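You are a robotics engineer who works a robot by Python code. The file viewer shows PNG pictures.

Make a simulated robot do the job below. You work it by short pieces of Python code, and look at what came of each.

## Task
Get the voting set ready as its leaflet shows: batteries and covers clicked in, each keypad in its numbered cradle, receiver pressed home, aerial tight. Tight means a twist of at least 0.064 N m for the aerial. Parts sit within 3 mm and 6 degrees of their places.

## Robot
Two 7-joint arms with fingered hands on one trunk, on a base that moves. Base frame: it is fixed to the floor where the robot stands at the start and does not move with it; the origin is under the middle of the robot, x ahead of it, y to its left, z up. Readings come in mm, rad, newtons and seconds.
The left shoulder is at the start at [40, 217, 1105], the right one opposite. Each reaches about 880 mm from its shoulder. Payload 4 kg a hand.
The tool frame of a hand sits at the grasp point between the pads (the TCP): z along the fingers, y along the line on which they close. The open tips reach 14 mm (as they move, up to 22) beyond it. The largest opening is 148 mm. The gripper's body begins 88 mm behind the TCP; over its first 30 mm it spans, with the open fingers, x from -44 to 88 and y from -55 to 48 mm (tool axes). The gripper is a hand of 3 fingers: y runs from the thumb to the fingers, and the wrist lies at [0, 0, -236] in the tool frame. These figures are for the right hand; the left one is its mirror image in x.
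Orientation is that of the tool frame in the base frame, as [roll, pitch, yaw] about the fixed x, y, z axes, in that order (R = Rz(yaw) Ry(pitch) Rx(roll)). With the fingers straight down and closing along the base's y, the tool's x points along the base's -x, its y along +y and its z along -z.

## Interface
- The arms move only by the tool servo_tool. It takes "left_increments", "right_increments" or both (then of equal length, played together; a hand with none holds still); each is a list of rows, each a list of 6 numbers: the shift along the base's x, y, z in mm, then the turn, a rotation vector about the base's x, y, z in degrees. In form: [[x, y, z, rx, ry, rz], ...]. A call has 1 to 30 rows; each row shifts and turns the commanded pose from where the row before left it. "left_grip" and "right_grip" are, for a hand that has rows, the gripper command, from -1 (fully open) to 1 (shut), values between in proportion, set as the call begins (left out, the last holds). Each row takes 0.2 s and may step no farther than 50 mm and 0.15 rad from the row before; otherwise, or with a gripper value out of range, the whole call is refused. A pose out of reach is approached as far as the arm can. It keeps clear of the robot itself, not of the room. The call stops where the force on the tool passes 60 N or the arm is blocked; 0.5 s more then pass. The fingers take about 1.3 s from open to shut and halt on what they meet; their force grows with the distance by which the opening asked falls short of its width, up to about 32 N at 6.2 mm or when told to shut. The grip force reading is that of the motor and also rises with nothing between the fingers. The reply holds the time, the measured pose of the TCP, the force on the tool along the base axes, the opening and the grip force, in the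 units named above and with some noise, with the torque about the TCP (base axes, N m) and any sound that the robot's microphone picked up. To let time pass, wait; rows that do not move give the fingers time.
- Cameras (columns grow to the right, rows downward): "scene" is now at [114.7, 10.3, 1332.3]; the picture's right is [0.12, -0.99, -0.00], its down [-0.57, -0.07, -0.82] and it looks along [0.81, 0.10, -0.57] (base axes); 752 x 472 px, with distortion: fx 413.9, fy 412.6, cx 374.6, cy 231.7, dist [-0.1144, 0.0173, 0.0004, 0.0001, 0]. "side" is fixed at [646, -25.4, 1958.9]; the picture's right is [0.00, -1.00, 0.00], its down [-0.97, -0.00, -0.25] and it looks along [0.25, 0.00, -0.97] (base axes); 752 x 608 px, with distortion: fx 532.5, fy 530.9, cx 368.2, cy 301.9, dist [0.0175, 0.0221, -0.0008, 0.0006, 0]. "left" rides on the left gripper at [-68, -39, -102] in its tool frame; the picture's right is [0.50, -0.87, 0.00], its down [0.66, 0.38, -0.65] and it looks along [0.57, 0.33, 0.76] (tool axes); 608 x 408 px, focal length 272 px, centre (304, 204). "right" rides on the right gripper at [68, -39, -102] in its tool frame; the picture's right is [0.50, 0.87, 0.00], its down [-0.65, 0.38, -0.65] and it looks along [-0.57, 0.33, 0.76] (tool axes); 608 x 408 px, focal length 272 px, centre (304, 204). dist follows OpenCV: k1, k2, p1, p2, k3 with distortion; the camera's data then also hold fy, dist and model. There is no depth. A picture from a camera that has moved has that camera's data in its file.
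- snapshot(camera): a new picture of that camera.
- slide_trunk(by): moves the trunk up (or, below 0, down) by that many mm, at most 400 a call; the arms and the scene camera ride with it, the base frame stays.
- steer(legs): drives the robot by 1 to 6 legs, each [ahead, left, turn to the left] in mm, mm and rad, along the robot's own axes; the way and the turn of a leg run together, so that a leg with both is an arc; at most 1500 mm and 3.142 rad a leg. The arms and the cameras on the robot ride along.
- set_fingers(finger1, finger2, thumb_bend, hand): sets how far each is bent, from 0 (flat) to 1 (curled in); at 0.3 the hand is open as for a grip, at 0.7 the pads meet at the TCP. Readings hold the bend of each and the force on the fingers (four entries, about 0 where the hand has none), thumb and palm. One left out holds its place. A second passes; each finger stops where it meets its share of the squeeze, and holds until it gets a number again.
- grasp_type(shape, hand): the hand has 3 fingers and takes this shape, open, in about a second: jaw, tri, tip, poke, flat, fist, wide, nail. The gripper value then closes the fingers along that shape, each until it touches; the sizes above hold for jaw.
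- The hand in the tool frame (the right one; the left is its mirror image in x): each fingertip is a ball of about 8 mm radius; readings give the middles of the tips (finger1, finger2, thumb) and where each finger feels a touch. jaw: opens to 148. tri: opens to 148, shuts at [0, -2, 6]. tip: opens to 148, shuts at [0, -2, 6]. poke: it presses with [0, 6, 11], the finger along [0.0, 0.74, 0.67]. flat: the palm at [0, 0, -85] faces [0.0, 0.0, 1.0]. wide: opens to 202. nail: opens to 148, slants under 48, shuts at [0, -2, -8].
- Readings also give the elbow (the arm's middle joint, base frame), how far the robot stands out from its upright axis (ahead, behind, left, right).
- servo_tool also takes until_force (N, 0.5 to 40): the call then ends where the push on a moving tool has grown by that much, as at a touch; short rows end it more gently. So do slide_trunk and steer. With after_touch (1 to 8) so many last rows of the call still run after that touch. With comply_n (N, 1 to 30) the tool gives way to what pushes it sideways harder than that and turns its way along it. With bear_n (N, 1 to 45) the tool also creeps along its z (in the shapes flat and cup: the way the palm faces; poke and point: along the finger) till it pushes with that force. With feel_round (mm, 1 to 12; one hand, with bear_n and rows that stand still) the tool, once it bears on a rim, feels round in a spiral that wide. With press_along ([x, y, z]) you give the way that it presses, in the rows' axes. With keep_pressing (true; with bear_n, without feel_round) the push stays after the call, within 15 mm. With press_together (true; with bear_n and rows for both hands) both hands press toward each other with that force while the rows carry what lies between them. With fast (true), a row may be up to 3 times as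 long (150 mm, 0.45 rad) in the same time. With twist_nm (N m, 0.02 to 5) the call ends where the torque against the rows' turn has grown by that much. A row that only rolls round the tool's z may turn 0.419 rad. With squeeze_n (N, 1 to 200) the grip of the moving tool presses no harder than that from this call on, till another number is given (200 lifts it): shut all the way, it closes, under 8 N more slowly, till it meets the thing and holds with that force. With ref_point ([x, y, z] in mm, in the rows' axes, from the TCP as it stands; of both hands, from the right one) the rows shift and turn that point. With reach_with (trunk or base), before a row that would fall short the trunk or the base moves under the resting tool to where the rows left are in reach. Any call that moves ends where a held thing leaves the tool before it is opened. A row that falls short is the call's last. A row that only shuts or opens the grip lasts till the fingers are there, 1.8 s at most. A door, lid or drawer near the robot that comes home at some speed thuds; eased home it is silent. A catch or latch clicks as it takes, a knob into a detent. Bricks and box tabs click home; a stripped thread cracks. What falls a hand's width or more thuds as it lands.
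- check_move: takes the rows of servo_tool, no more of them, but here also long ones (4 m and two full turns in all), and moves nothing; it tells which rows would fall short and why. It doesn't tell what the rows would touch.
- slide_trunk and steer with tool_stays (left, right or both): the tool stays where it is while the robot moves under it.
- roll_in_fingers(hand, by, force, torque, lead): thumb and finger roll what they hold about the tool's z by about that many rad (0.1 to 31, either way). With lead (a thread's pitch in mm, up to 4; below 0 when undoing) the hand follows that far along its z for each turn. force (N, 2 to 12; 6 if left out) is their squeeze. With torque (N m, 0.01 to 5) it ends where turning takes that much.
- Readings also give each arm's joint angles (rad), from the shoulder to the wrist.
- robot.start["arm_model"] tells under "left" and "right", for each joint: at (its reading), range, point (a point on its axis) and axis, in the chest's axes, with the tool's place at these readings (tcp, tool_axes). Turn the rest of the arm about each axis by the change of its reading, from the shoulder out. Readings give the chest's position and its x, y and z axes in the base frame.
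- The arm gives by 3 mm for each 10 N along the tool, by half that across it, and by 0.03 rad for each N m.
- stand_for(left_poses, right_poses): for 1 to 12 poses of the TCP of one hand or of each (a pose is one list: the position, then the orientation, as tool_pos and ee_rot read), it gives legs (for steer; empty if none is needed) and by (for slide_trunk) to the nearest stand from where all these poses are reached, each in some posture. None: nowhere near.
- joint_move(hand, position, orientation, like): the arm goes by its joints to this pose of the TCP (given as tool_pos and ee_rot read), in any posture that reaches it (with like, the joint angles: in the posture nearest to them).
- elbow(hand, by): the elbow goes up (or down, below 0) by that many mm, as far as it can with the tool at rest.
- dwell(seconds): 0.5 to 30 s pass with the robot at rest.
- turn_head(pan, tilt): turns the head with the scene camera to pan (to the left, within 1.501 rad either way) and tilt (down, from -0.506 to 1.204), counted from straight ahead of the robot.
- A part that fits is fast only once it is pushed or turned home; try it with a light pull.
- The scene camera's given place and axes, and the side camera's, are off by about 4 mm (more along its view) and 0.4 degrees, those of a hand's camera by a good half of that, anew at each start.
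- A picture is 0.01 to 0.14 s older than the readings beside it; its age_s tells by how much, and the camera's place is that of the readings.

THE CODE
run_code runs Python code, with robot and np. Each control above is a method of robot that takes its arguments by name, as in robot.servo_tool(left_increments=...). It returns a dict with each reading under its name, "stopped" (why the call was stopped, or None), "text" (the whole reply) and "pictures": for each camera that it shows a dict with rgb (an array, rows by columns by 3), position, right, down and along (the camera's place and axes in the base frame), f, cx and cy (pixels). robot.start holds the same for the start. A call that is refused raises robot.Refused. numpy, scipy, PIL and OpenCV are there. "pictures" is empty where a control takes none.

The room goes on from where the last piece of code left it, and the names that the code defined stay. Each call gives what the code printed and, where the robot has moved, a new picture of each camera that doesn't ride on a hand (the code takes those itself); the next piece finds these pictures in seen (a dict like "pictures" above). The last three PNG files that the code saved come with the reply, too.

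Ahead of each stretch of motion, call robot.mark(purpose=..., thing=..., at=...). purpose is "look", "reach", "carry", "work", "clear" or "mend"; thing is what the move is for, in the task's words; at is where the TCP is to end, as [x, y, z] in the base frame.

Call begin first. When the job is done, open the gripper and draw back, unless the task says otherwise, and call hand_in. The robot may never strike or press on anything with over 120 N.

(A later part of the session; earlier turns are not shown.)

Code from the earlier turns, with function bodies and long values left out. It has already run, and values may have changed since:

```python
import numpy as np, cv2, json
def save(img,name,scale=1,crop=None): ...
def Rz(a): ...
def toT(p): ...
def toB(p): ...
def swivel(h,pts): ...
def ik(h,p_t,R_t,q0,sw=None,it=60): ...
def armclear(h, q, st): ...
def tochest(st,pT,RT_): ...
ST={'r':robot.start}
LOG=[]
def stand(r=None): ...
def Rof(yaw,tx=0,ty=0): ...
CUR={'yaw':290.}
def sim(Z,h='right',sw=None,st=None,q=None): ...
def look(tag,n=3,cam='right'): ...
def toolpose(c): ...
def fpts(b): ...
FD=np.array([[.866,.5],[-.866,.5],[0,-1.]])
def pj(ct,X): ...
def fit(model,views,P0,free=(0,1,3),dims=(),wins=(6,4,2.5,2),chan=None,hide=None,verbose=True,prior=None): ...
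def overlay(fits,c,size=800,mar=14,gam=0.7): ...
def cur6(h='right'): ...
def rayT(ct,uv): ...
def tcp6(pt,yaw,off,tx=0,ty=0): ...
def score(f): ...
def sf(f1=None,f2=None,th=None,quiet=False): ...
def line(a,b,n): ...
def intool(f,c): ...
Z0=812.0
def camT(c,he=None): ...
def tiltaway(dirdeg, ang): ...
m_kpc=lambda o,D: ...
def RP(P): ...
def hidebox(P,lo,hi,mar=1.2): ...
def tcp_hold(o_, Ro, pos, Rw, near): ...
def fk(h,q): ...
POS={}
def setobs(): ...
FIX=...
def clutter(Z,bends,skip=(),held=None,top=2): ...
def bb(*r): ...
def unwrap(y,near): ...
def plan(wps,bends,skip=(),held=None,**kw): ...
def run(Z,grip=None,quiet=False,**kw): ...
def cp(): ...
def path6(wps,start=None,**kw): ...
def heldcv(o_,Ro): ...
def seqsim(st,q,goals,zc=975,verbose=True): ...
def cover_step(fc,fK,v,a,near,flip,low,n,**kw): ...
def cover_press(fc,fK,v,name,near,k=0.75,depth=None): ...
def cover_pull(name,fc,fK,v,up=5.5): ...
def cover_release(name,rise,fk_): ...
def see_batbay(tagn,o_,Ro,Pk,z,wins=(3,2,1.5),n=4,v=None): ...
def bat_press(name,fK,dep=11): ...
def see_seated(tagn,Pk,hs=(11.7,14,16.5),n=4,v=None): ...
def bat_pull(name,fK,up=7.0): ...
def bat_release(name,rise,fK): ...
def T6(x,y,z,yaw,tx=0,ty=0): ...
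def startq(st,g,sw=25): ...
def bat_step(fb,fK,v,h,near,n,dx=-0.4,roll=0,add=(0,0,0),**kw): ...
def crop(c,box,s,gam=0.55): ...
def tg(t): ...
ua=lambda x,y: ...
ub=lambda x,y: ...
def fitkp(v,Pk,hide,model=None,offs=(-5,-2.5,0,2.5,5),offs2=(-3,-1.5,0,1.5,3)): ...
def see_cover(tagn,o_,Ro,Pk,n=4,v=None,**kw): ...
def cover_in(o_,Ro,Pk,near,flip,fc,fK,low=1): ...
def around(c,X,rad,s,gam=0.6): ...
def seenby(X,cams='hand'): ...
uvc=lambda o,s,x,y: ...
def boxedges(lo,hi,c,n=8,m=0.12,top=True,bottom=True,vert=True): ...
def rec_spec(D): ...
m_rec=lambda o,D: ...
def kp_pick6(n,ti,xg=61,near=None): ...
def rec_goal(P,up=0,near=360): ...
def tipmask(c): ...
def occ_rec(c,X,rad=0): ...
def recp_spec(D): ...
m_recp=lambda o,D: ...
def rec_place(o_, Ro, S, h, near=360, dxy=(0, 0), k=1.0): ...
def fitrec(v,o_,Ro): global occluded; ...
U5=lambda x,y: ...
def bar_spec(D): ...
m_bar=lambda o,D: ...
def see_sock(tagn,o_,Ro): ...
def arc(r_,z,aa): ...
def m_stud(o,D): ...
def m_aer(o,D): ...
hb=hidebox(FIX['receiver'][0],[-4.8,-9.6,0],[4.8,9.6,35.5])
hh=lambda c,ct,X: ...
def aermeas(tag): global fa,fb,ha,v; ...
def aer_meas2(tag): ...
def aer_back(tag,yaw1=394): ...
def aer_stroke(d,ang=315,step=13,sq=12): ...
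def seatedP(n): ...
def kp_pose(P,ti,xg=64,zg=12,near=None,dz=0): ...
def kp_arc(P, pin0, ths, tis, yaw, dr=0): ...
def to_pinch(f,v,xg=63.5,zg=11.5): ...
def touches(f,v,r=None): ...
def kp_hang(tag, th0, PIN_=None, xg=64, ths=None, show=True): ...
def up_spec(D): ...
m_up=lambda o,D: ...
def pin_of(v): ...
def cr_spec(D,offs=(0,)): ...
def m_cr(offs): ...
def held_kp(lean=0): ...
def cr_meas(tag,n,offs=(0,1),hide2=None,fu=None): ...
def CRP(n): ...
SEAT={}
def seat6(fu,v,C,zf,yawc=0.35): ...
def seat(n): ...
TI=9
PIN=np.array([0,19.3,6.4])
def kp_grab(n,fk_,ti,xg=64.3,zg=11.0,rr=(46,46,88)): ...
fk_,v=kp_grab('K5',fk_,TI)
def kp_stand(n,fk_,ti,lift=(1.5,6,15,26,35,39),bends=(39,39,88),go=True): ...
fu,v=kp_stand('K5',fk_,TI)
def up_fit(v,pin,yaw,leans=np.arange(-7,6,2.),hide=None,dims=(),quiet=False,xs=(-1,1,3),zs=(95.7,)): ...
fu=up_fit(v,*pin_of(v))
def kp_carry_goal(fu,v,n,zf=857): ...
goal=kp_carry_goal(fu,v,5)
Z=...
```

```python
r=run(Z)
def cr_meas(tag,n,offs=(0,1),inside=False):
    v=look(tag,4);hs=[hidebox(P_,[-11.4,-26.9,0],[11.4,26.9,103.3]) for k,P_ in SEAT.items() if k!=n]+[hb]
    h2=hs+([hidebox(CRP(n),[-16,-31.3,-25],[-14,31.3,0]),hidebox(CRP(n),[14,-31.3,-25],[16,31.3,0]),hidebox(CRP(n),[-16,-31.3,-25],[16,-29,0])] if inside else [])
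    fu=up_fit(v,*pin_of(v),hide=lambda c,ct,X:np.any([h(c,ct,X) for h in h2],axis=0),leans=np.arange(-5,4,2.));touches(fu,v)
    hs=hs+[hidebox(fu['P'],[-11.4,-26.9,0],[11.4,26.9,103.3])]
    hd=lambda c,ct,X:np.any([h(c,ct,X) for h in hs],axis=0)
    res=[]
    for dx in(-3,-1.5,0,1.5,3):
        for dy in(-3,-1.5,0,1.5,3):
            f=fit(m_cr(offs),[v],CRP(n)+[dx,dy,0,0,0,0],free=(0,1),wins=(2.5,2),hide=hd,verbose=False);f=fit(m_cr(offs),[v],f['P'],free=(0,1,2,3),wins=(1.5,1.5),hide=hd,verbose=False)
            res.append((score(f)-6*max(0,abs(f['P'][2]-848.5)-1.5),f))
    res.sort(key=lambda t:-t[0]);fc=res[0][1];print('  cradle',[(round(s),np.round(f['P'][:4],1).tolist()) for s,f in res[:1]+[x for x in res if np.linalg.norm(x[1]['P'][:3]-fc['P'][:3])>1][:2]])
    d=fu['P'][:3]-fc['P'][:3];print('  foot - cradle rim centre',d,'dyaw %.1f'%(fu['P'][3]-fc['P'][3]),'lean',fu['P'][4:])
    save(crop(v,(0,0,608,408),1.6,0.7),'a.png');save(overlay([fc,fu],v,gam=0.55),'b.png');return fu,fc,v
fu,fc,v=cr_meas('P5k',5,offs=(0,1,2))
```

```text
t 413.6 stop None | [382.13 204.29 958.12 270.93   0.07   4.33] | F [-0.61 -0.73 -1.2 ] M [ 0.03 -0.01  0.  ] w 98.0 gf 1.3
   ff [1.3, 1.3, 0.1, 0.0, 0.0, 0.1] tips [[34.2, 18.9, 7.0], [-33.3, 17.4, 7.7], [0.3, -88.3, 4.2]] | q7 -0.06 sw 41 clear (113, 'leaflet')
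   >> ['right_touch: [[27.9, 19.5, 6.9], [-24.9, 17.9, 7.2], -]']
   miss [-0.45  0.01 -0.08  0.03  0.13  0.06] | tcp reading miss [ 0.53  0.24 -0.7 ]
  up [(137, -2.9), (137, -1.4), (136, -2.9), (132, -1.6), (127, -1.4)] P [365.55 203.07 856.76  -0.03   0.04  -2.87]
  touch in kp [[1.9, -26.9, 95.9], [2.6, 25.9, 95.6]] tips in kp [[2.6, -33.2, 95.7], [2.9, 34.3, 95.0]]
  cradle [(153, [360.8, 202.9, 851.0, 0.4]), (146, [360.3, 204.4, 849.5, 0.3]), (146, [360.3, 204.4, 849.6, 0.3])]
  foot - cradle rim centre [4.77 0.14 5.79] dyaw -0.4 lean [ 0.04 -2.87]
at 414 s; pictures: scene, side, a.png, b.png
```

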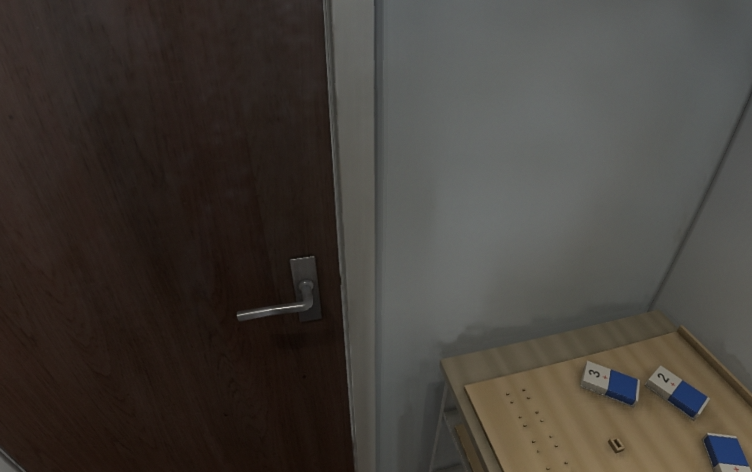

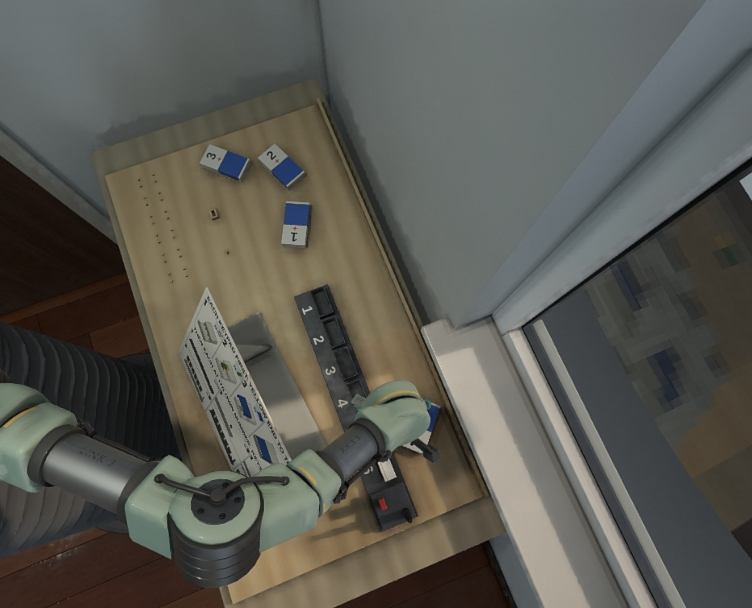

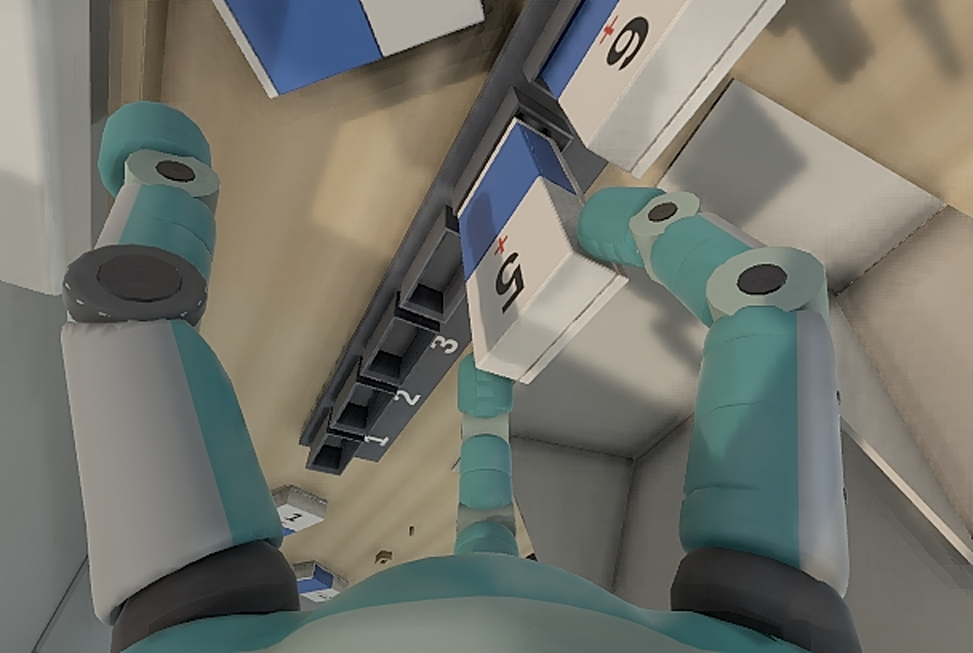

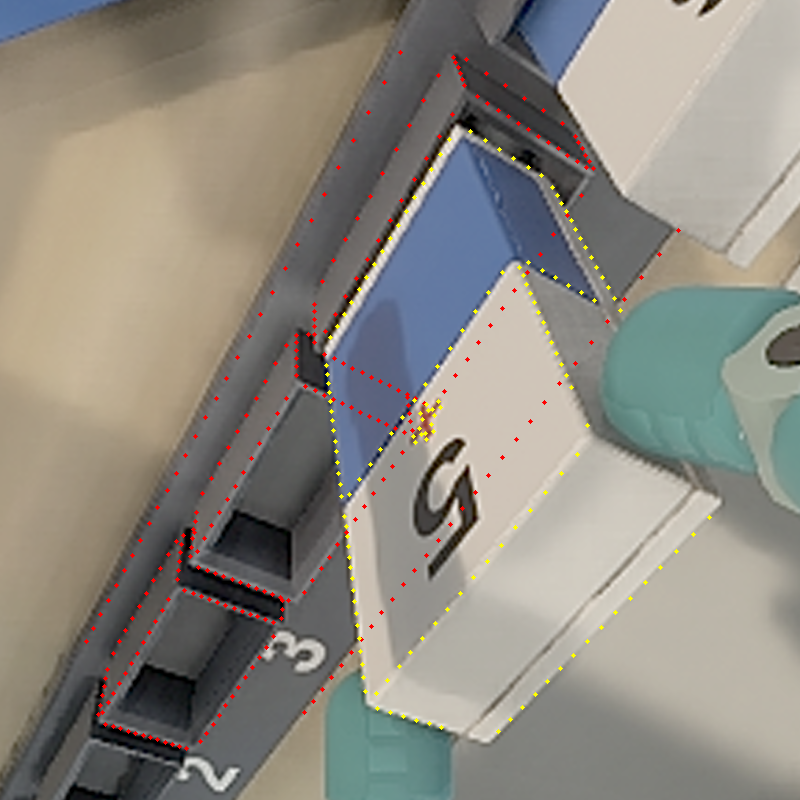

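```python
c0=cp();c6=cur6();foot=fu['P'][:3]
for dep in (12,15,18,21,25):
    z=c6.copy();z[:3]+=[-1.5,0.3,(848.5-dep)-foot[2]]
    print(dep,[[c for c in clutter([z],bb(rr,46,88),top=9) if c[0]=='S6'][0][1] for rr in (39,42,44)])
m=c0.copy();m[:3]+=[-4.2,0.4,850.5-foot[2]];m2=m.copy();m2[2]-=7;m2[0]+=0.3;g=m2.copy();g[2]-=11;g[0]+=2.3
Z=np.vstack([line(c0,m,3),line(m,m2,3)[1:],line(m2,g,4)[1:]]);print(np.round(Z,1))
r=run(Z,until_force=1.8)
fu,fc,v=cr_meas('P5m',5,offs=(0,1,2),inside=True)
```

```text
12 [4.5, 2.3, 1.0]
15 [3.0, 0.8, -0.7]
18 [1.6, -0.5, -1.8]
21 [0.0, -1.7, -3.1]
25 [-2.0, -3.4, -4.7]
[[382.6 204.3 958.2 270.9  -0.    4.3]
 [381.2 204.4 956.1 270.9  -0.    4.3]
 [379.8 204.6 954.  270.9  -0.    4.3]
 [378.4 204.7 951.9 270.9  -0.    4.3]
 [378.5 204.7 949.6 270.9  -0.    4.3]
 [378.6 204.7 947.2 270.9  -0.    4.3]
 [378.7 204.7 944.9 270.9  -0.    4.3]
 [379.3 204.7 942.2 270.9  -0.    4.3]
 [379.8 204.7 939.4 270.9  -0.    4.3]
 [380.4 204.7 936.7 270.9  -0.    4.3]
 [381.  204.7 933.9 270.9  -0.    4.3]]
t 416.0 stop None | [378.84 202.75 934.16 270.94   0.01   4.34] | F [ 1.23 -0.16 -1.9 ] M [-0.02 -0.02  0.  ] w 98.0 gf 1.9
   ff [1.2, 1.2, 0.1, 0.1, 0.0, 0.1] tips [[34.2, 18.9, 7.0], [-33.3, 17.4, 7.7], [0.3, -88.3, 4.2]] | q7 -0.04 sw 43 clear (112, 'leaflet')
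   >> ['right_touch: [[28.8, 19.0, 6.9], [-26.1, 18.2, 6.2], -]']
   miss [-2.14 -1.94  0.25  0.04  0.05  0.07] | tcp reading miss [-1.75 -0.47  1.  ]
  up [(115, -1.3), (115, -1.0), (111, -2.2), (111, -2.2), (91, 3.3)] P [359.94 203.5  832.96  -0.02   1.51  -1.19]
  touch in kp [[1.9, -27.3, 96.5], [1.9, 27.6, 95.7]] tips in kp [[2.1, -32.7, 96.5], [2.4, 34.7, 94.0]]
  cradle [(169, [360.8, 201.7, 849.5, 0.3]), (158, [360.4, 203.2, 848.2, 0.3]), (158, [360.4, 203.2, 848.2, 0.3])]
  foot - cradle rim centre [ -0.89   1.81 -16.59] dyaw -0.4 lean [ 1.51 -1.19]
at 416 s; pictures: scene, side, a.png, b.png
```

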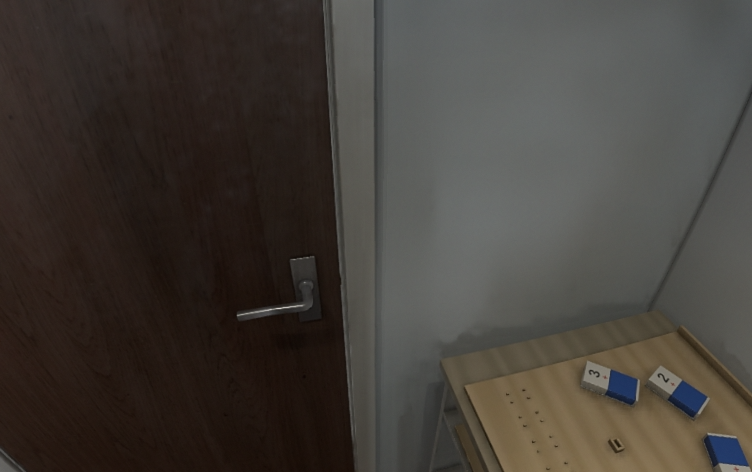

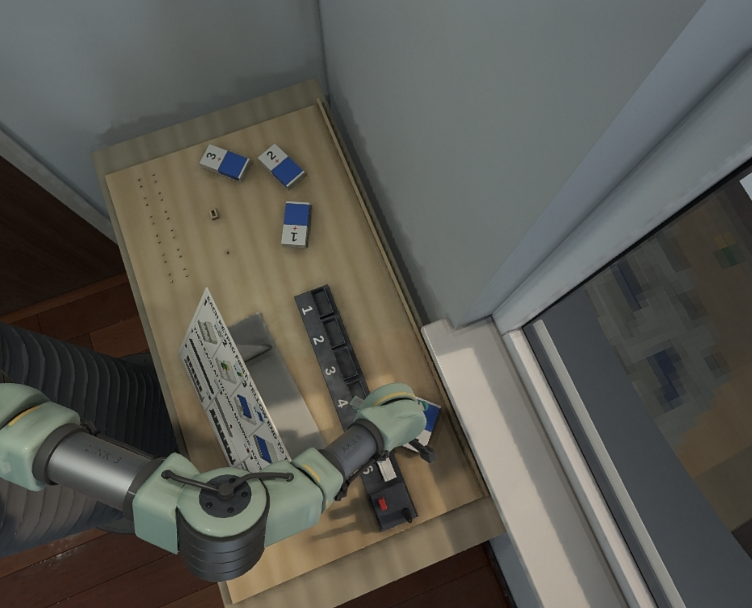

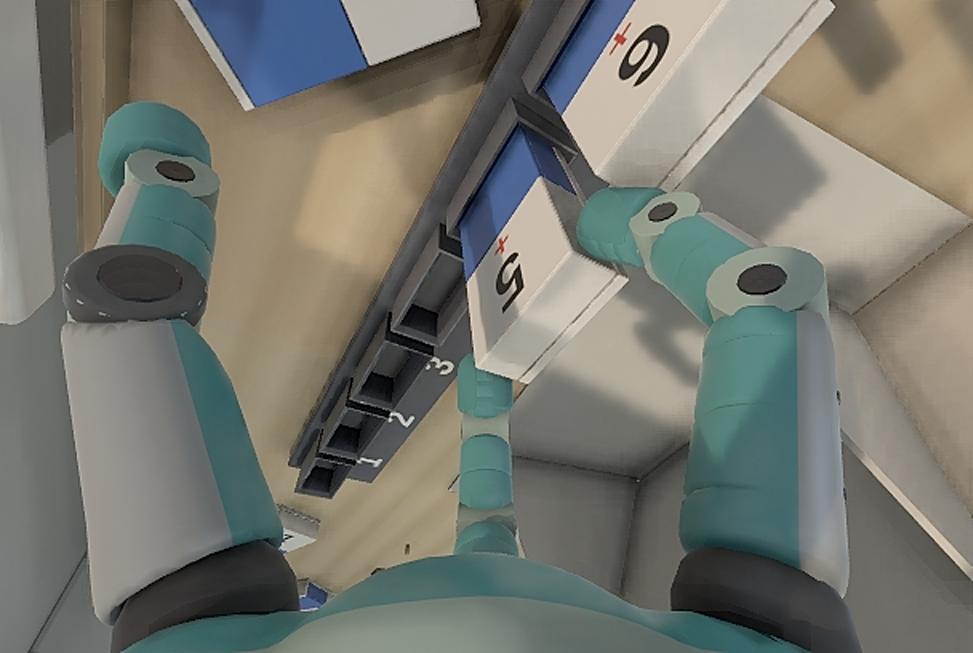

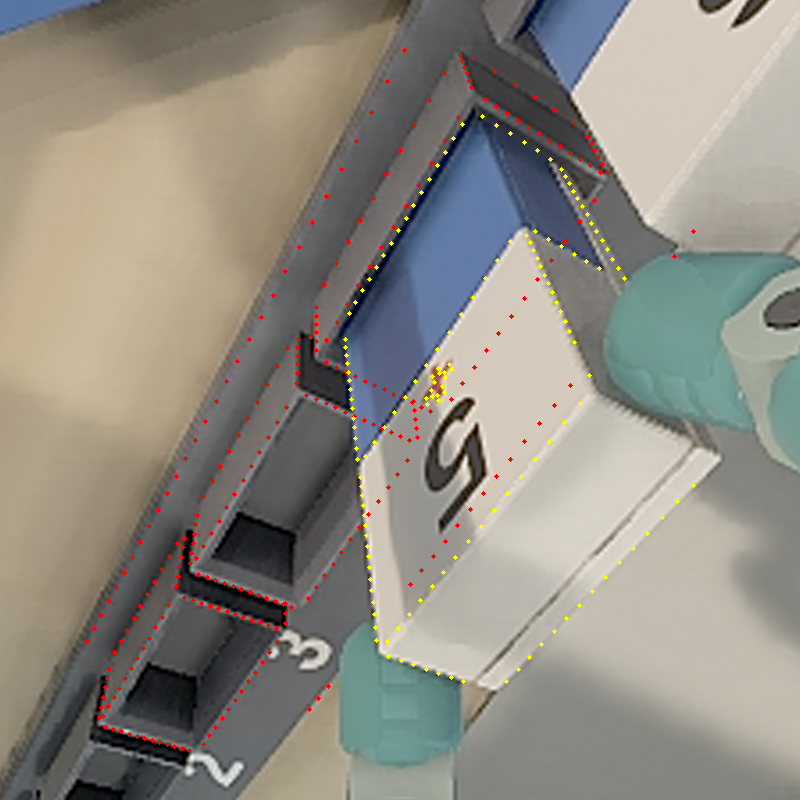

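```python
robot.mark(purpose='clear',thing='keypad 5',at=toB(np.array([381,206,965.])).tolist())
r=sf(42,47);seat(5)
v=look('P5r',4);save(crop(v,(0,0,608,408),1.6,0.7),'a.png')
def seat_meas(v,n,others=True):
    hs=[hidebox(P_,[-11.4,-26.9,0],[11.4,26.9,103.3]) for k,P_ in SEAT.items() if k!=n]+[hidebox(CRP(n),[-16,-31.3,-25],[-14,31.3,0]),hidebox(CRP(n),[14,-31.3,-25],[16,31.3,0]),hidebox(CRP(n),[-16,-31.3,-25],[16,-29,0]),hidebox(CRP(n),[-16,29,-25],[16,31.3,0])]
    hd=lambda c,ct,X:np.any([h(c,ct,X) for h in hs],axis=0)|(X[:,2]<847)
    res=[]
    for dz in(0,3,6,9):
        for dx in(-2,0,2):
            for dy in(-2,0,2):
                f=fit(m_up,[v],SEAT[n]+[dx,dy,dz,0,0,0],free=(0,1,2,3,5),wins=(2.5,1.5),hide=hd,verbose=False);res.append((score(f),f))
    res.sort(key=lambda t:-t[0]);f=res[0][1];print('  seat',n,[(round(s),np.round(x['P'],1).tolist()) for s,x in res[:1]+[x for x in res if np.linalg.norm(x[1]['P'][:3]-f['P'][:3])>1][:2]]);return f
f=seat_meas(v,5);save(overlay(f,v),'b.png')
for b in(0,0.1,0.2,0.3,0.7,0.85,1.0):print(b,np.round(fpts(b),0).tolist())
for ti in(0,5,9,15,20):
    for th in(45,88,100):
        G=kp_pose(POS['K4'],ti,xg=64.3,zg=10.5,near=317);print(ti,th,clutter([G],bb(45,45,th),top=5))
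```

```text
t 418.0 stop None | [378.76 202.77 933.94 270.91  -0.01   4.35] | F [-0.02  0.22 -0.1 ] M [-0.03 -0.01  0.01] w 100.0 gf 0.1
   ff [0.1, 0.0, 0.0, 0.1, 0.1, 0.0] tips [[37.6, 20.9, 5.8], [-42.2, 24.0, 6.5], [0.3, -88.3, 4.2]] | q7 -0.04 sw 43 clear (112, 'leaflet')
   >> ['right_mean force: [0.12, 0.09, -0.09]']
  seat 5 [(115, [361.1, 201.8, 823.2, -0.4, 0.0, 0.0]), (89, [360.1, 204.3, 820.6, -0.0, 0.0, -0.2]), (85, [360.4, 204.3, 821.4, 0.6, 0.0, -0.2])]
0 [[38.0, -97.0], [65.0, -47.0], [76.0, -16.0], [138.0, 6.0]]
0.1 [[38.0, -97.0], [65.0, -47.0], [76.0, -16.0], [119.0, 6.0]]
0.2 [[38.0, -97.0], [65.0, -47.0], [76.0, -16.0], [100.0, 6.0]]
0.3 [[38.0, -97.0], [65.0, -47.0], [76.0, -16.0], [82.0, 6.0]]
0.7 [[38.0, -97.0], [46.0, -38.0], [25.0, -8.0], [8.0, 6.0]]
0.85 [[38.0, -97.0], [46.0, -38.0], [25.0, -8.0], [-20.0, 6.0]]
1.0 [[38.0, -97.0], [46.0, -38.0], [25.0, -8.0], [-48.0, 6.0]]
0 45 [('K4', -9.5, 0, 50), ('barplate', 2.3, 0, 33), ('cradles', 3.1, 0, 27), ('S5', 7.1, 0, 23), ('S6', 8.8, 0, 23)]
0 88 [('K4', -4.1, 0, 50), ('barplate', 2.3, 0, 33), ('cradles', 3.1, 0, 27), ('S5', 7.1, 0, 23), ('S6', 8.8, 0, 23)]
0 100 [('K4', -1.2, 0, 49), ('lip', 1.0, 0, 53), ('barplate', 2.3, 0, 33), ('cradles', 3.1, 0, 27), ('S5', 7.1, 0, 23)]
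5 45 [('K4', -9.5, 0, 52), ('cradles', 1.2, 0, 27), ('barplate', 1.7, 0, 33), ('S6', 4.7, 0, 23), ('S5', 6.5, 0, 23)]
5 88 [('K4', -0.4, 0, 51), ('cradles', 1.2, 0, 27), ('barplate', 1.7, 0, 33), ('S6', 4.7, 0, 23), ('S5', 6.5, 0, 23)]
5 100 [('cradles', 1.2, 0, 27), ('lip', 1.3, 0, 53), ('barplate', 1.7, 0, 33), ('K4', 2.7, 0, 35), ('S6', 4.7, 0, 23)]
9 45 [('K4', -9.5, 0, 53), ('cradles', -0.3, 0, 27), ('barplate', 1.2, 0, 33), ('S6', 1.6, 0, 23), ('S5', 6.8, 0, 23)]
9 88 [('cradles', -0.3, 0, 27), ('barplate', 1.2, 0, 33), ('S6', 1.6, 0, 23), ('K4', 2.7, 0, 17), ('S5', 6.8, 0, 23)]
9 100 [('cradles', -0.3, 0, 27), ('barplate', 1.2, 0, 33), ('S6', 1.6, 0, 23), ('lip', 2.0, 0, 53), ('K4', 2.7, 0, 17)]
15 45 [('K4', -4.0, 0, 53), ('S6', -2.7, 0, 23), ('cradles', -2.4, 0, 27), ('barplate', 0.5, 0, 33), ('S5', 8.1, 0, 25)]
15 88 [('S6', -2.7, 0, 23), ('cradles', -2.4, 0, 27), ('barplate', 0.5, 0, 33), ('K4', 2.7, 0, 17), ('S5', 8.1, 0, 25)]
15 100 [('S6', -2.7, 0, 23), ('cradles', -2.4, 0, 27), ('barplate', 0.5, 0, 33), ('K4', 2.7, 0, 17), ('S5', 8.1, 0, 25)]
20 45 [('S6', -5.5, 0, 23), ('cradles', -4.0, 0, 26), ('barplate', -0.1, 0, 33), ('K4', 1.4, 0, 53), ('S5', 9.0, 0, 27)]
20 88 [('S6', -5.5, 0, 23), ('cradles', -4.0, 0, 26), ('barplate', -0.1, 0, 33), ('K4', 2.7, 0, 17), ('S5', 9.0, 0, 27)]
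20 100 [('S6', -5.5, 0, 23), ('cradles', -4.0, 0, 26), ('barplate', -0.1, 0, 33), ('K4', 2.7, 0, 17), ('S5', 9.0, 0, 27)]
at 418 s; pictures: scene, side, a.png, b.png
```

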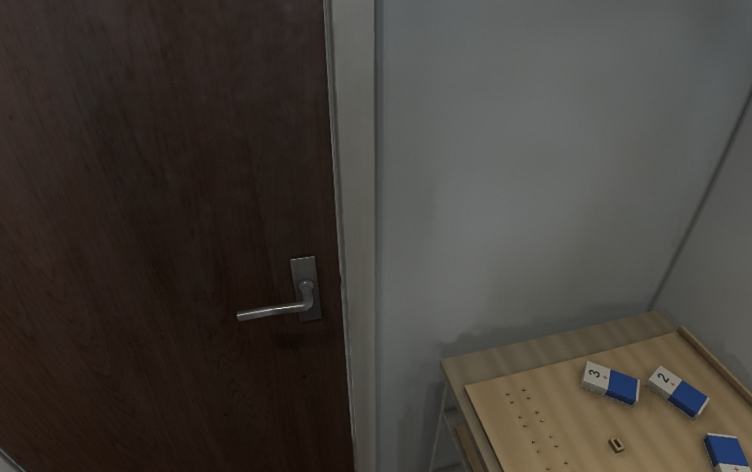

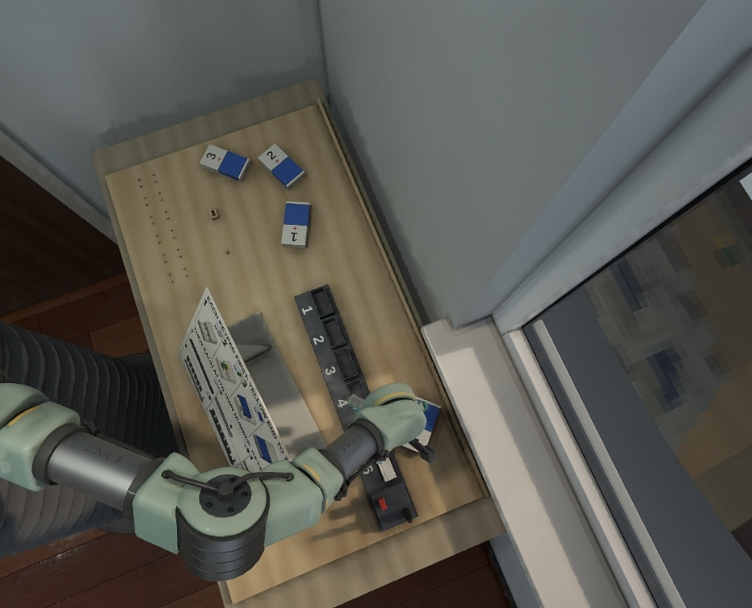

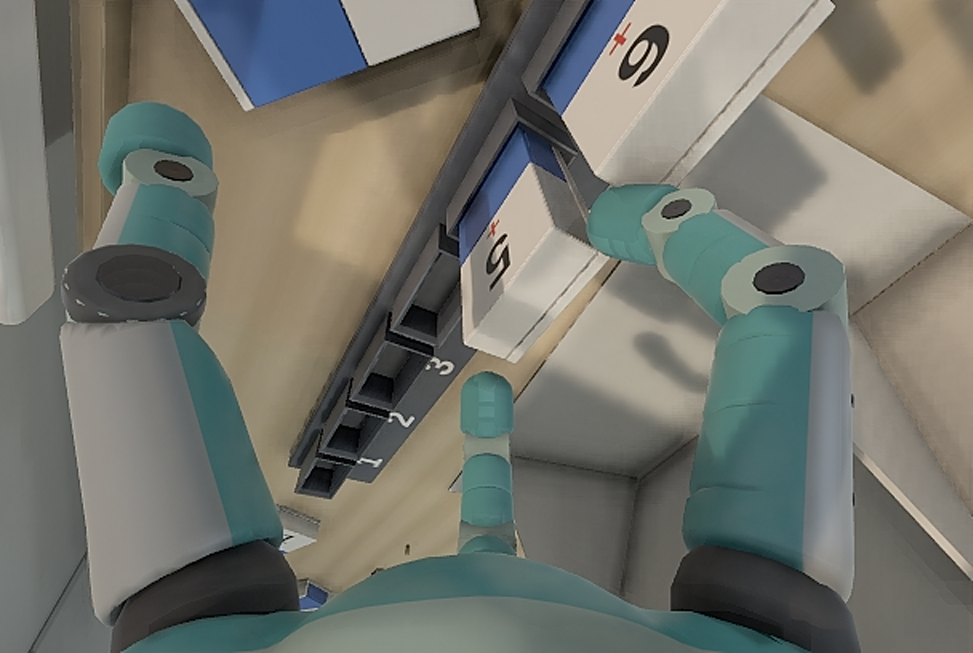

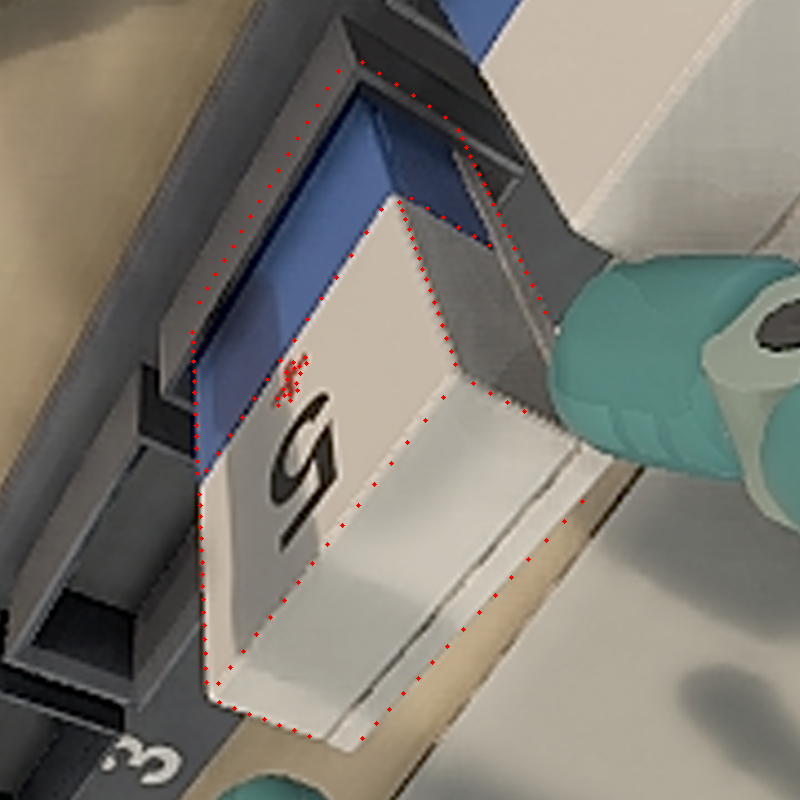

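```python
for t_ in('P6k','P6l','P6m'):
    v_=tg(t_);f=fitkp(v_,POS['K4'],None,model=m_kpc,offs=(-5,-2.5,0,2.5,5),offs2=(-3,0,3))
save(overlay(f,v_),'b.png')
# finger joint discs in the hand picture
v_=tg('P5a');ct=camT(v_);p,R=toolpose(v_)
im=crop(v_,(0,0,608,408),2,0.7).copy()
for d_,b_ in zip(FD,bb(47,46,88)):
    q=fpts(b_);P3=np.c_[q[:,:1]*d_,q[:,1]]@R.T+p
    for X in P3[1:]:
        uv=pj(ct,X[None])[0];dist=(X-ct['position'])@ct['along'];cv2.circle(im,tuple(np.round(uv*2).astype(int)),int(2*272*9.5/dist),(255,0,0),1)
save(im,'a.png')
```

```text
kp [(109, [471.8, 189.6, 813.6, 227.7]), (85, [473.0, 191.0, 813.5, 227.7]), (81, [468.7, 186.5, 813.3, 227.8])]
  kp [(108, [472.8, 190.8, 813.1, 227.6]), (83, [469.6, 187.2, 813.0, 227.6]), (71, [477.6, 195.9, 813.2, 227.6])]
  kp [(100, [472.7, 190.4, 812.6, 227.6]), (73, [469.1, 186.3, 812.8, 227.5]), (73, [469.1, 186.3, 812.8, 227.5])]
at 418 s; pictures: b.png, a.png
```

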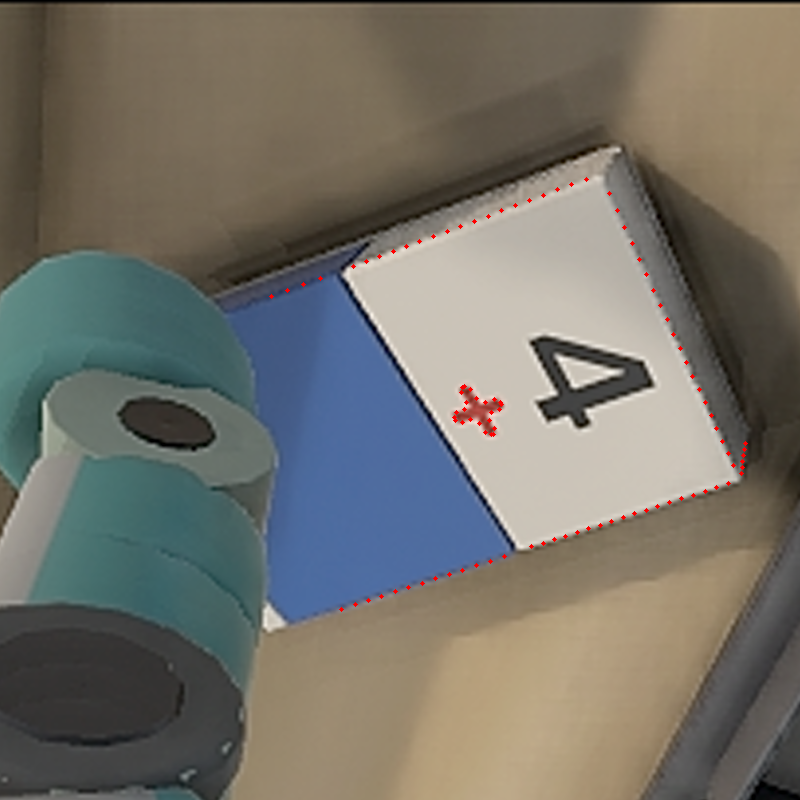

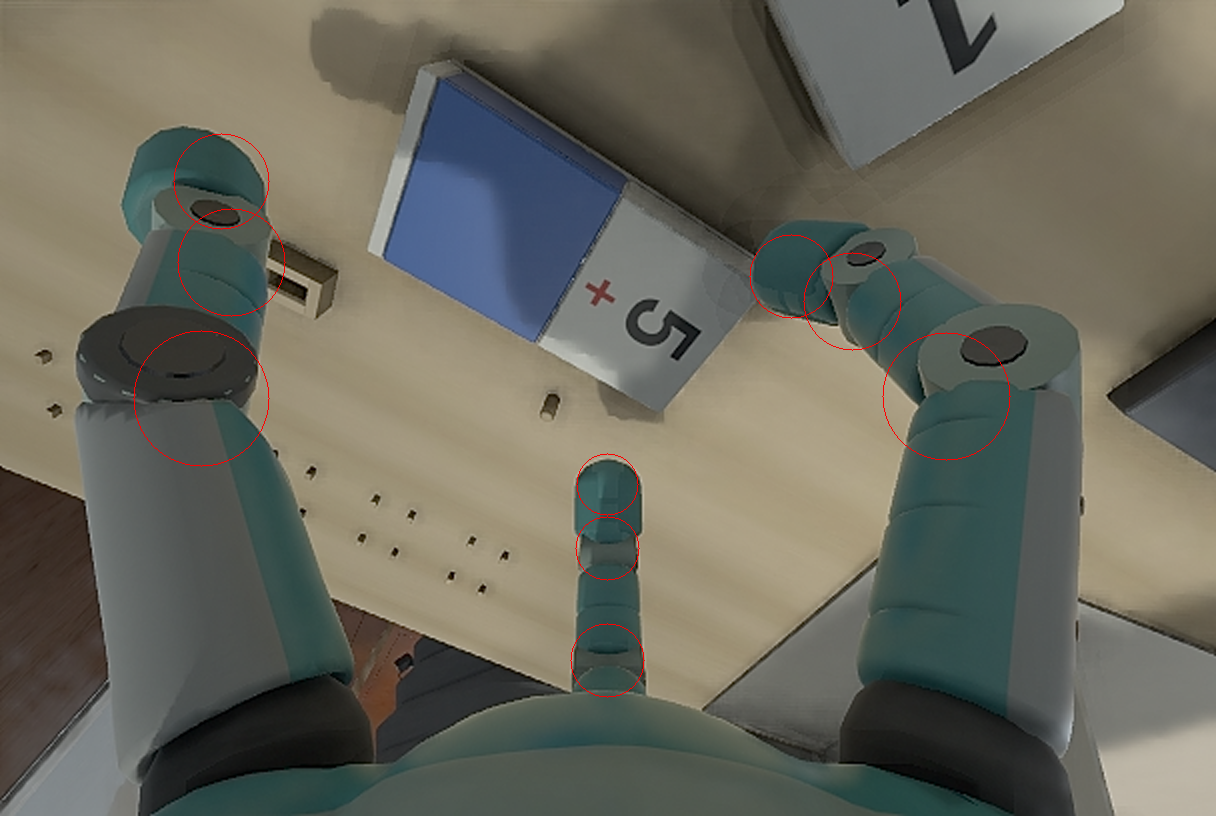

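```python
cam_t=R.T@(ct['position']-p)
def prof(uv,k,off):
    d=R.T@rayT(ct,np.array(uv)/2.);rad=np.r_[FD[k],0];tn=np.cross([0,0,1.],rad);tn*=np.sign(tn@cam_t)
    s=(off-cam_t@tn)/(d@tn);X=cam_t+s*d;return round(X@rad,1),round(X[2],1)
print(v_['read']['right_fingertips'])
for off in(8,9.5):
    print(off,'knuckle centre',prof((993,347),0,off),'outer',prof((1079,345),0,off),'inner',prof((919,350),0,off),'| dist joint',prof((866,253),0,off),'outer',prof((917,247),0,off),'| prox outer',prof((1080,450),0,off),prof((1078,600),0,off),prof((1072,735),0,off),'| tip outer',prof((860,224),0,off),prof((800,221),0,off))
    print('   thumb knuckle',prof((174,347),2,off),'outer',prof((77,352),2,off),'dist joint',prof((215,212),2,off),prof((155,205),2,off),'tip outer',prof((123,200),2,off),prof((135,150),2,off),prof((185,127),2,off))
```

```text
[[41.3, 22.6, 5.8], [-40.2, 23.0, 6.1], [0.3, -88.3, 4.2]]
8 knuckle centre (np.float64(64.1), np.float64(-44.0)) outer (np.float64(71.3), np.float64(-48.8)) inner (np.float64(56.7), np.float64(-39.3)) | dist joint (np.float64(59.4), np.float64(-10.3)) outer (np.float64(66.2), np.float64(-15.3)) | prox outer (np.float64(63.4), np.float64(-62.9)) (np.float64(54.7), np.float64(-77.9)) (np.float64(48.4), np.float64(-88.0)) | tip outer (np.float64(61.8), np.float64(-0.0)) (np.float64(53.2), np.float64(12.2))
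   thumb knuckle (np.float64(68.1), np.float64(-46.9)) outer (np.float64(74.9), np.float64(-52.8)) dist joint (np.float64(78.8), np.float64(-15.8)) (np.float64(84.8), np.float64(-20.7)) tip outer (np.float64(87.8), np.float64(-22.8)) (np.float64(94.1), np.float64(-9.0)) (np.float64(94.2), np.float64(5.1))
9.5 knuckle centre (np.float64(63.5), np.float64(-45.4)) outer (np.float64(70.6), np.float64(-50.1)) inner (np.float64(56.3), np.float64(-40.9)) | dist joint (np.float64(58.9), np.float64(-12.6)) outer (np.float64(65.6), np.float64(-17.5)) | prox outer (np.float64(62.8), np.float64(-63.9)) (np.float64(54.3), np.float64(-78.5)) (np.float64(48.2), np.float64(-88.4)) | tip outer (np.float64(61.3), np.float64(-2.6)) (np.float64(52.9), np.float64(9.4))
   thumb knuckle (np.float64(67.5), np.float64(-48.3)) outer (np.float64(74.0), np.float64(-54.0)) dist joint (np.float64(77.9), np.float64(-18.0)) (np.float64(83.7), np.float64(-22.8)) tip outer (np.float64(86.6), np.float64(-24.8)) (np.float64(92.8), np.float64(-11.4)) (np.float64(92.9), np.float64(2.4))
at 418 s; pictures: none, as the robot has not moved
```

```python
_fpts0=fpts
def fpts(b):
    q=np.array(_fpts0(b),float).copy();r_=q[3,0]
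    q[1,0]+=np.interp(r_,[45,88],[5,3]);q[2,0]+=np.interp(r_,[45,88],[3.5,3])
    if r_>82:e=r_-82;q[3,1]-=0.45*e;q[2]+=[0.45*e,-0.35*e];q[1]+=[0.2*e,-0.15*e]
    return q
POS['K4']=np.array([472.7,190.4,812,227.6,0,0.])
FIX['cradles']=(np.array([0.]*6),[343.5,100,812],[377.6,523,848.5]);setobs()
def kp_pose(P,ti,xg=64.3,zg=11,near=None,roll=0):
    a=np.radians(P[3]);pt=np.r_[P[:2]+[xg*np.cos(a),xg*np.sin(a)],Z0+zg];y=P[3]+90
    if near is not None:y=unwrap(y,near)
    t=np.array(tiltaway(P[3],ti))+np.array(tiltaway(P[3]+90,roll))
    return tcp6(pt,y,PIN,*t)
for ti,ro,xg,th in((0,0,64.3,95),(0,4,63,95),(-2,4,63,95),(0,6,63,95),(-2,5,62,95),(-3,5,62,97)):
    G=kp_pose(POS['K4'],ti,xg=xg,zg=11.2,near=317,roll=ro);Zd=np.array([G+[0,0,h,0,0,0] for h in np.arange(0,110,5.)])
    print(ti,ro,xg,th,clutter(Zd,bb(43,43,th),top=6))
```

```text
0 0 64.3 95 [('cradles', -0.6, 0, 27), ('K4', 0.9, 0, 17), ('S5', 1.3, 11, 23), ('barplate', 1.6, 0, 33), ('S6', 5.4, 11, 23), ('lip', 6.1, 2, 53)]
0 4 63 95 [('K4', 0.8, 0, 35), ('cradles', 1.8, 0, 28), ('barplate', 4.3, 0, 34), ('lip', 4.9, 2, 53), ('S5', 4.9, 10, 23), ('S6', 6.7, 10, 23)]
-2 4 63 95 [('K4', 0.8, 0, 35), ('cradles', 2.5, 0, 28), ('barplate', 4.4, 0, 34), ('lip', 4.9, 3, 53), ('S5', 5.3, 0, 23), ('S6', 8.4, 0, 23)]
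0 6 63 95 [('K4', 0.7, 1, 35), ('cradles', 2.8, 0, 28), ('lip', 4.7, 0, 53), ('barplate', 5.1, 0, 34), ('S5', 6.7, 0, 23), ('S6', 7.0, 10, 23)]
-2 5 62 95 [('K4', 0.8, 1, 35), ('cradles', 3.6, 0, 28), ('lip', 4.2, 3, 53), ('barplate', 5.4, 0, 34), ('S5', 6.5, 0, 23), ('S6', 9.5, 0, 23)]
-3 5 62 97 [('K4', 0.8, 1, 35), ('lip', 2.8, 3, 53), ('cradles', 4.0, 0, 28), ('barplate', 5.5, 0, 34), ('S5', 6.9, 10, 23), ('S6', 10.4, 0, 23)]
at 418 s; pictures: none, as the robot has not moved
```

```python
G=kp_pose(POS['K4'],-2,xg=62.5,zg=11.2,near=317,roll=5);H=G+[5,0,48,0,0,0]
c0=cp();up=c0+[0.5,1.2,36,0,0,0]
Z=plan([up,T6(H[0]+4,H[1]+4,968,312,*G[4:]),T6(H[0]+3,H[1],925,H[3],*G[4:]),H],bb(43,48,88),v=30,w=8,sm=0.8);print(np.round(Z,1));print(clutter(Z[2:],bb(43,48,88),top=4))
```

```text
sim sw=None: rows 12 maxerr 2.2 minclear 46 leaflet @row 11; end q [ 2.4   1.9  -2.57  0.35 -1.96  1.64 -1.54] sw 8 q7 range -1.54..-0.04
  clutter [('S6', 1.2, 0, 17), ('S5', 2.4, 0, 17), ('sill', 13.3, 10, 53)]
  check: every row is in reach
[[380.3 204.3 934.1 270.9  -0.    4.3]
 [380.4 204.4 937.4 270.9  -0.    4.3]
 [381.4 204.5 954.5 271.4  -0.    4.3]
 [388.7 200.7 968.2 275.4   0.2   4.4]
 [401.9 192.8 969.5 282.9   0.5   4.5]
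 [415.9 184.5 969.1 290.9   0.9   4.7]
 [429.9 176.1 968.7 298.8   1.3   4.8]
 [443.4 168.  967.3 306.6   1.6   4.9]
 [451.5 161.9 955.  312.9   1.9   5. ]
 [451.9 159.1 928.  316.5   1.9   5. ]
 [450.5 158.3 899.  317.5   1.9   5. ]
 [449.3 158.3 880.2 317.6   1.9   5. ]
 [449.1 158.3 876.9 317.6   1.9   5. ]]
[('S5', 10.3, 10, 23), ('S6', 12.6, 10, 23), ('sill', 13.3, 9, 53), ('lip', 22.3, 10, 53)]
at 418 s; pictures: scene, side
```

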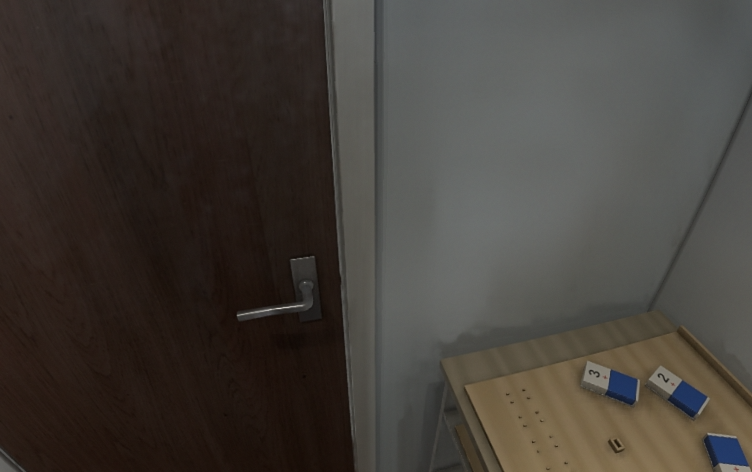

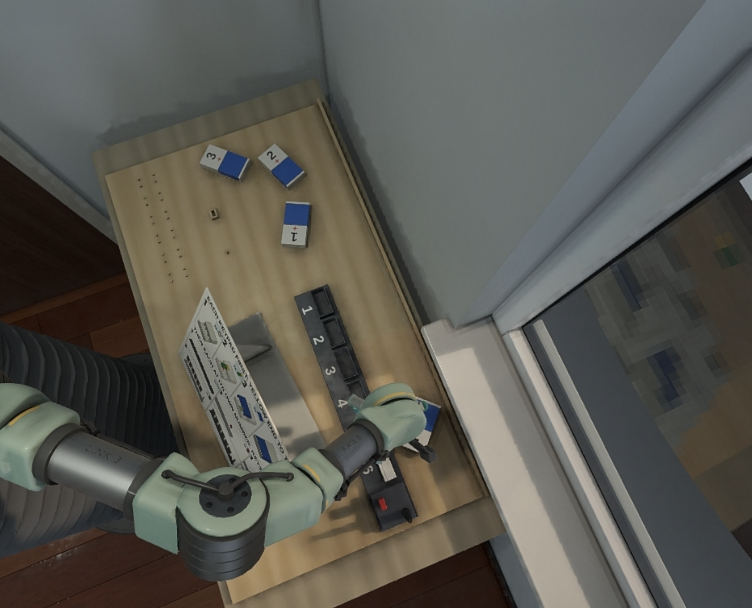

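```python
q0=np.array(ST['r']['right_joint angles']);st0=stand();print(st0)
for dY in(0,-40,-70,-100,-130):
  for dz in(0,20):
    st=(st0[0],st0[1]+dY,st0[2],st0[3]+dz);print('dY',dY,'dz',dz)
    seqsim(st,q0,[('pick',G),('cr4',T6(381,275.5,934,270.5,0,4))],zc=968)
```

```text
(np.float64(-313.41969998358724), np.float64(440.84518942294636), np.float64(69.85806308503889), np.float64(1281.0))
dY 0 dz 0
   pick   d 654 err 61.7 clr (19, 'leaflet') sw 164 q [ 2.85  1.92 -2.57  0.03 -2.25  1.61 -1.71]
   cr4    d 523 err 29.0 clr (12, 'leaflet') sw -6 q [ 2.01  2.15 -1.99  1.46 -2.38  1.9  -0.04]
dY 0 dz 20
   pick   d 661 err 41.5 clr (22, 'leaflet') sw -6 q [ 2.57  2.02 -2.49  0.34 -2.12  1.6  -1.53]
   cr4    d 528 err 29.8 clr (32, 'leaflet') sw -5 q [ 2.04  2.16 -2.06  1.43 -2.36  1.84 -0.02]
dY -40 dz 0
   pick   d 639 err 74.1 clr (8, 'leaflet') sw -3 q [ 2.58  1.99 -2.57  0.48 -2.17  1.6  -1.39]
   cr4    d 515 err 0.0 clr (10, 'leaflet') sw -6 q [ 2.06  2.1  -2.05  1.5  -2.38  1.9   0.06]
dY -40 dz 20
   pick   d 646 err 45.5 clr (20, 'leaflet') sw -21 q [ 2.89  2.   -2.54  0.22 -2.44  1.59 -1.54]
   cr4    d 519 err 0.0 clr (19, 'leaflet') sw -17 q [ 2.28  2.17 -2.12  1.48 -2.6   2.05 -0.07]
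dY -70 dz 0
   pick   d 630 err 145.5 clr (30, 'sill') sw 101 q [ 0.81  1.45 -2.56  0.64 -0.07  1.12 -1.54]
   cr4    d 510 err 0.0 clr (33, 'sill') sw 40 q [ 0.88  1.89 -1.62  1.52 -1.51  1.11  0.39]
dY -70 dz 20
   pick   d 637 err 0.0 clr (30, 'sill') sw 112 q [ 0.6   1.36 -2.56  0.52  0.13  1.19 -1.61]
   cr4    d 515 err 0.0 clr (33, 'sill') sw 43 q [ 0.89  1.86 -1.67  1.5  -1.48  1.05  0.4 ]
dY -100 dz 0
   pick   d 622 err 0.0 clr (30, 'sill') sw 87 q [ 1.04  1.49 -2.57  0.74 -0.33  1.03 -1.35]
   cr4    d 508 err 0.0 clr (33, 'sill') sw 31 q [ 1.11  1.86 -1.7   1.54 -1.69  1.25  0.46]
dY -100 dz 20
   pick   d 629 err 0.0 clr (30, 'sill') sw 98 q [ 0.84  1.4  -2.56  0.65 -0.1   1.07 -1.46]
   cr4    d 513 err 0.0 clr (33, 'sill') sw 33 q [ 1.12  1.83 -1.76  1.51 -1.66  1.18  0.47]
dY -130 dz 0
   pick   d 615 err 0.0 clr (30, 'sill') sw 75 q [ 1.13  1.52 -2.47  0.82 -0.58  1.   -1.18]
   cr4    d 507 err 0.0 clr (33, 'sill') sw 25 q [ 1.24  1.81 -1.74  1.54 -1.78  1.33  0.51]
dY -130 dz 20
   pick   d 622 err 0.0 clr (30, 'sill') sw 88 q [ 1.01  1.42 -2.56  0.73 -0.29  1.   -1.31]
   cr4    d 512 err 0.0 clr (33, 'sill') sw 27 q [ 1.34  1.79 -1.87  1.52 -1.78  1.29  0.52]
at 418 s; pictures: none, as the robot has not moved
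```

```python
last=None
for r_ in LOG:
    if 'chest position' not in r_:continue
    p_=toT(np.array(r_['right_tool_pos']))
    if np.hypot(p_[0]-465,p_[1]-185)<45 and p_[2]<860:
        s_=np.round(stand(r_));q_=np.array(r_['right_joint angles'])
        if last is None or np.abs(s_-last).max()>4 or r_['time']-tl>10:print(r_['time'],s_,np.round(p_),q_,'sw %.0f'%np.degrees(swivel('right',fk('right',q_)[2])))
        last=s_;tl=r_['time']
def swrange(st,z,q):
    out=[]
    for sw in range(-10,101,10):
        pc,Rc=tochest(st,z[:3],Rof(*z[3:]));q_=q.copy()
        for k in range(3):q_,e=ik('right',pc,Rc,q_,np.radians(sw),40)
        s_=np.degrees(swivel('right',fk('right',q_)[2]))
        if e<0.5 and abs(s_-sw)<4:out.append((sw,armclear('right',q_,st)[0],round(q_[2],2)))
    return out
for dY,hd in((-80,70),(-120,70),(-160,70),(-200,70),(-120,62),(-160,62)):
    st=(st0[0],st0[1]+dY,hd,st0[3]+10);print(dY,hd,[(a,int(b),float(c)) for a,b,c in swrange(st,G,q0)])
```

```text
36.6 [  40. -396.  110. 1218.] [469. 192. 854.] [ 1.7   1.32 -2.2   1.34 -1.78  1.28 -2.35] sw 25
58.7 [  40. -396.  110. 1218.] [483. 199. 855.] [ 1.55  1.4  -1.98  1.53 -2.15  1.26  0.99] sw 20
-80 70 [(-10, 3, -2.52), (90, 30, -2.02), (100, 30, -2.48)]
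-120 70 [(-10, -1, -2.56), (80, 30, -2.22)]
-160 70 [(60, 30, -1.18), (70, 30, -2.22)]
-200 70 [(60, 30, -2.0)]
-120 62 [(50, 30, -1.61), (60, 30, -2.09), (70, 30, -2.47)]
-160 62 [(40, 30, -1.41), (50, 30, -1.89), (60, 30, -2.31)]
at 418 s; pictures: none, as the robot has not moved
```

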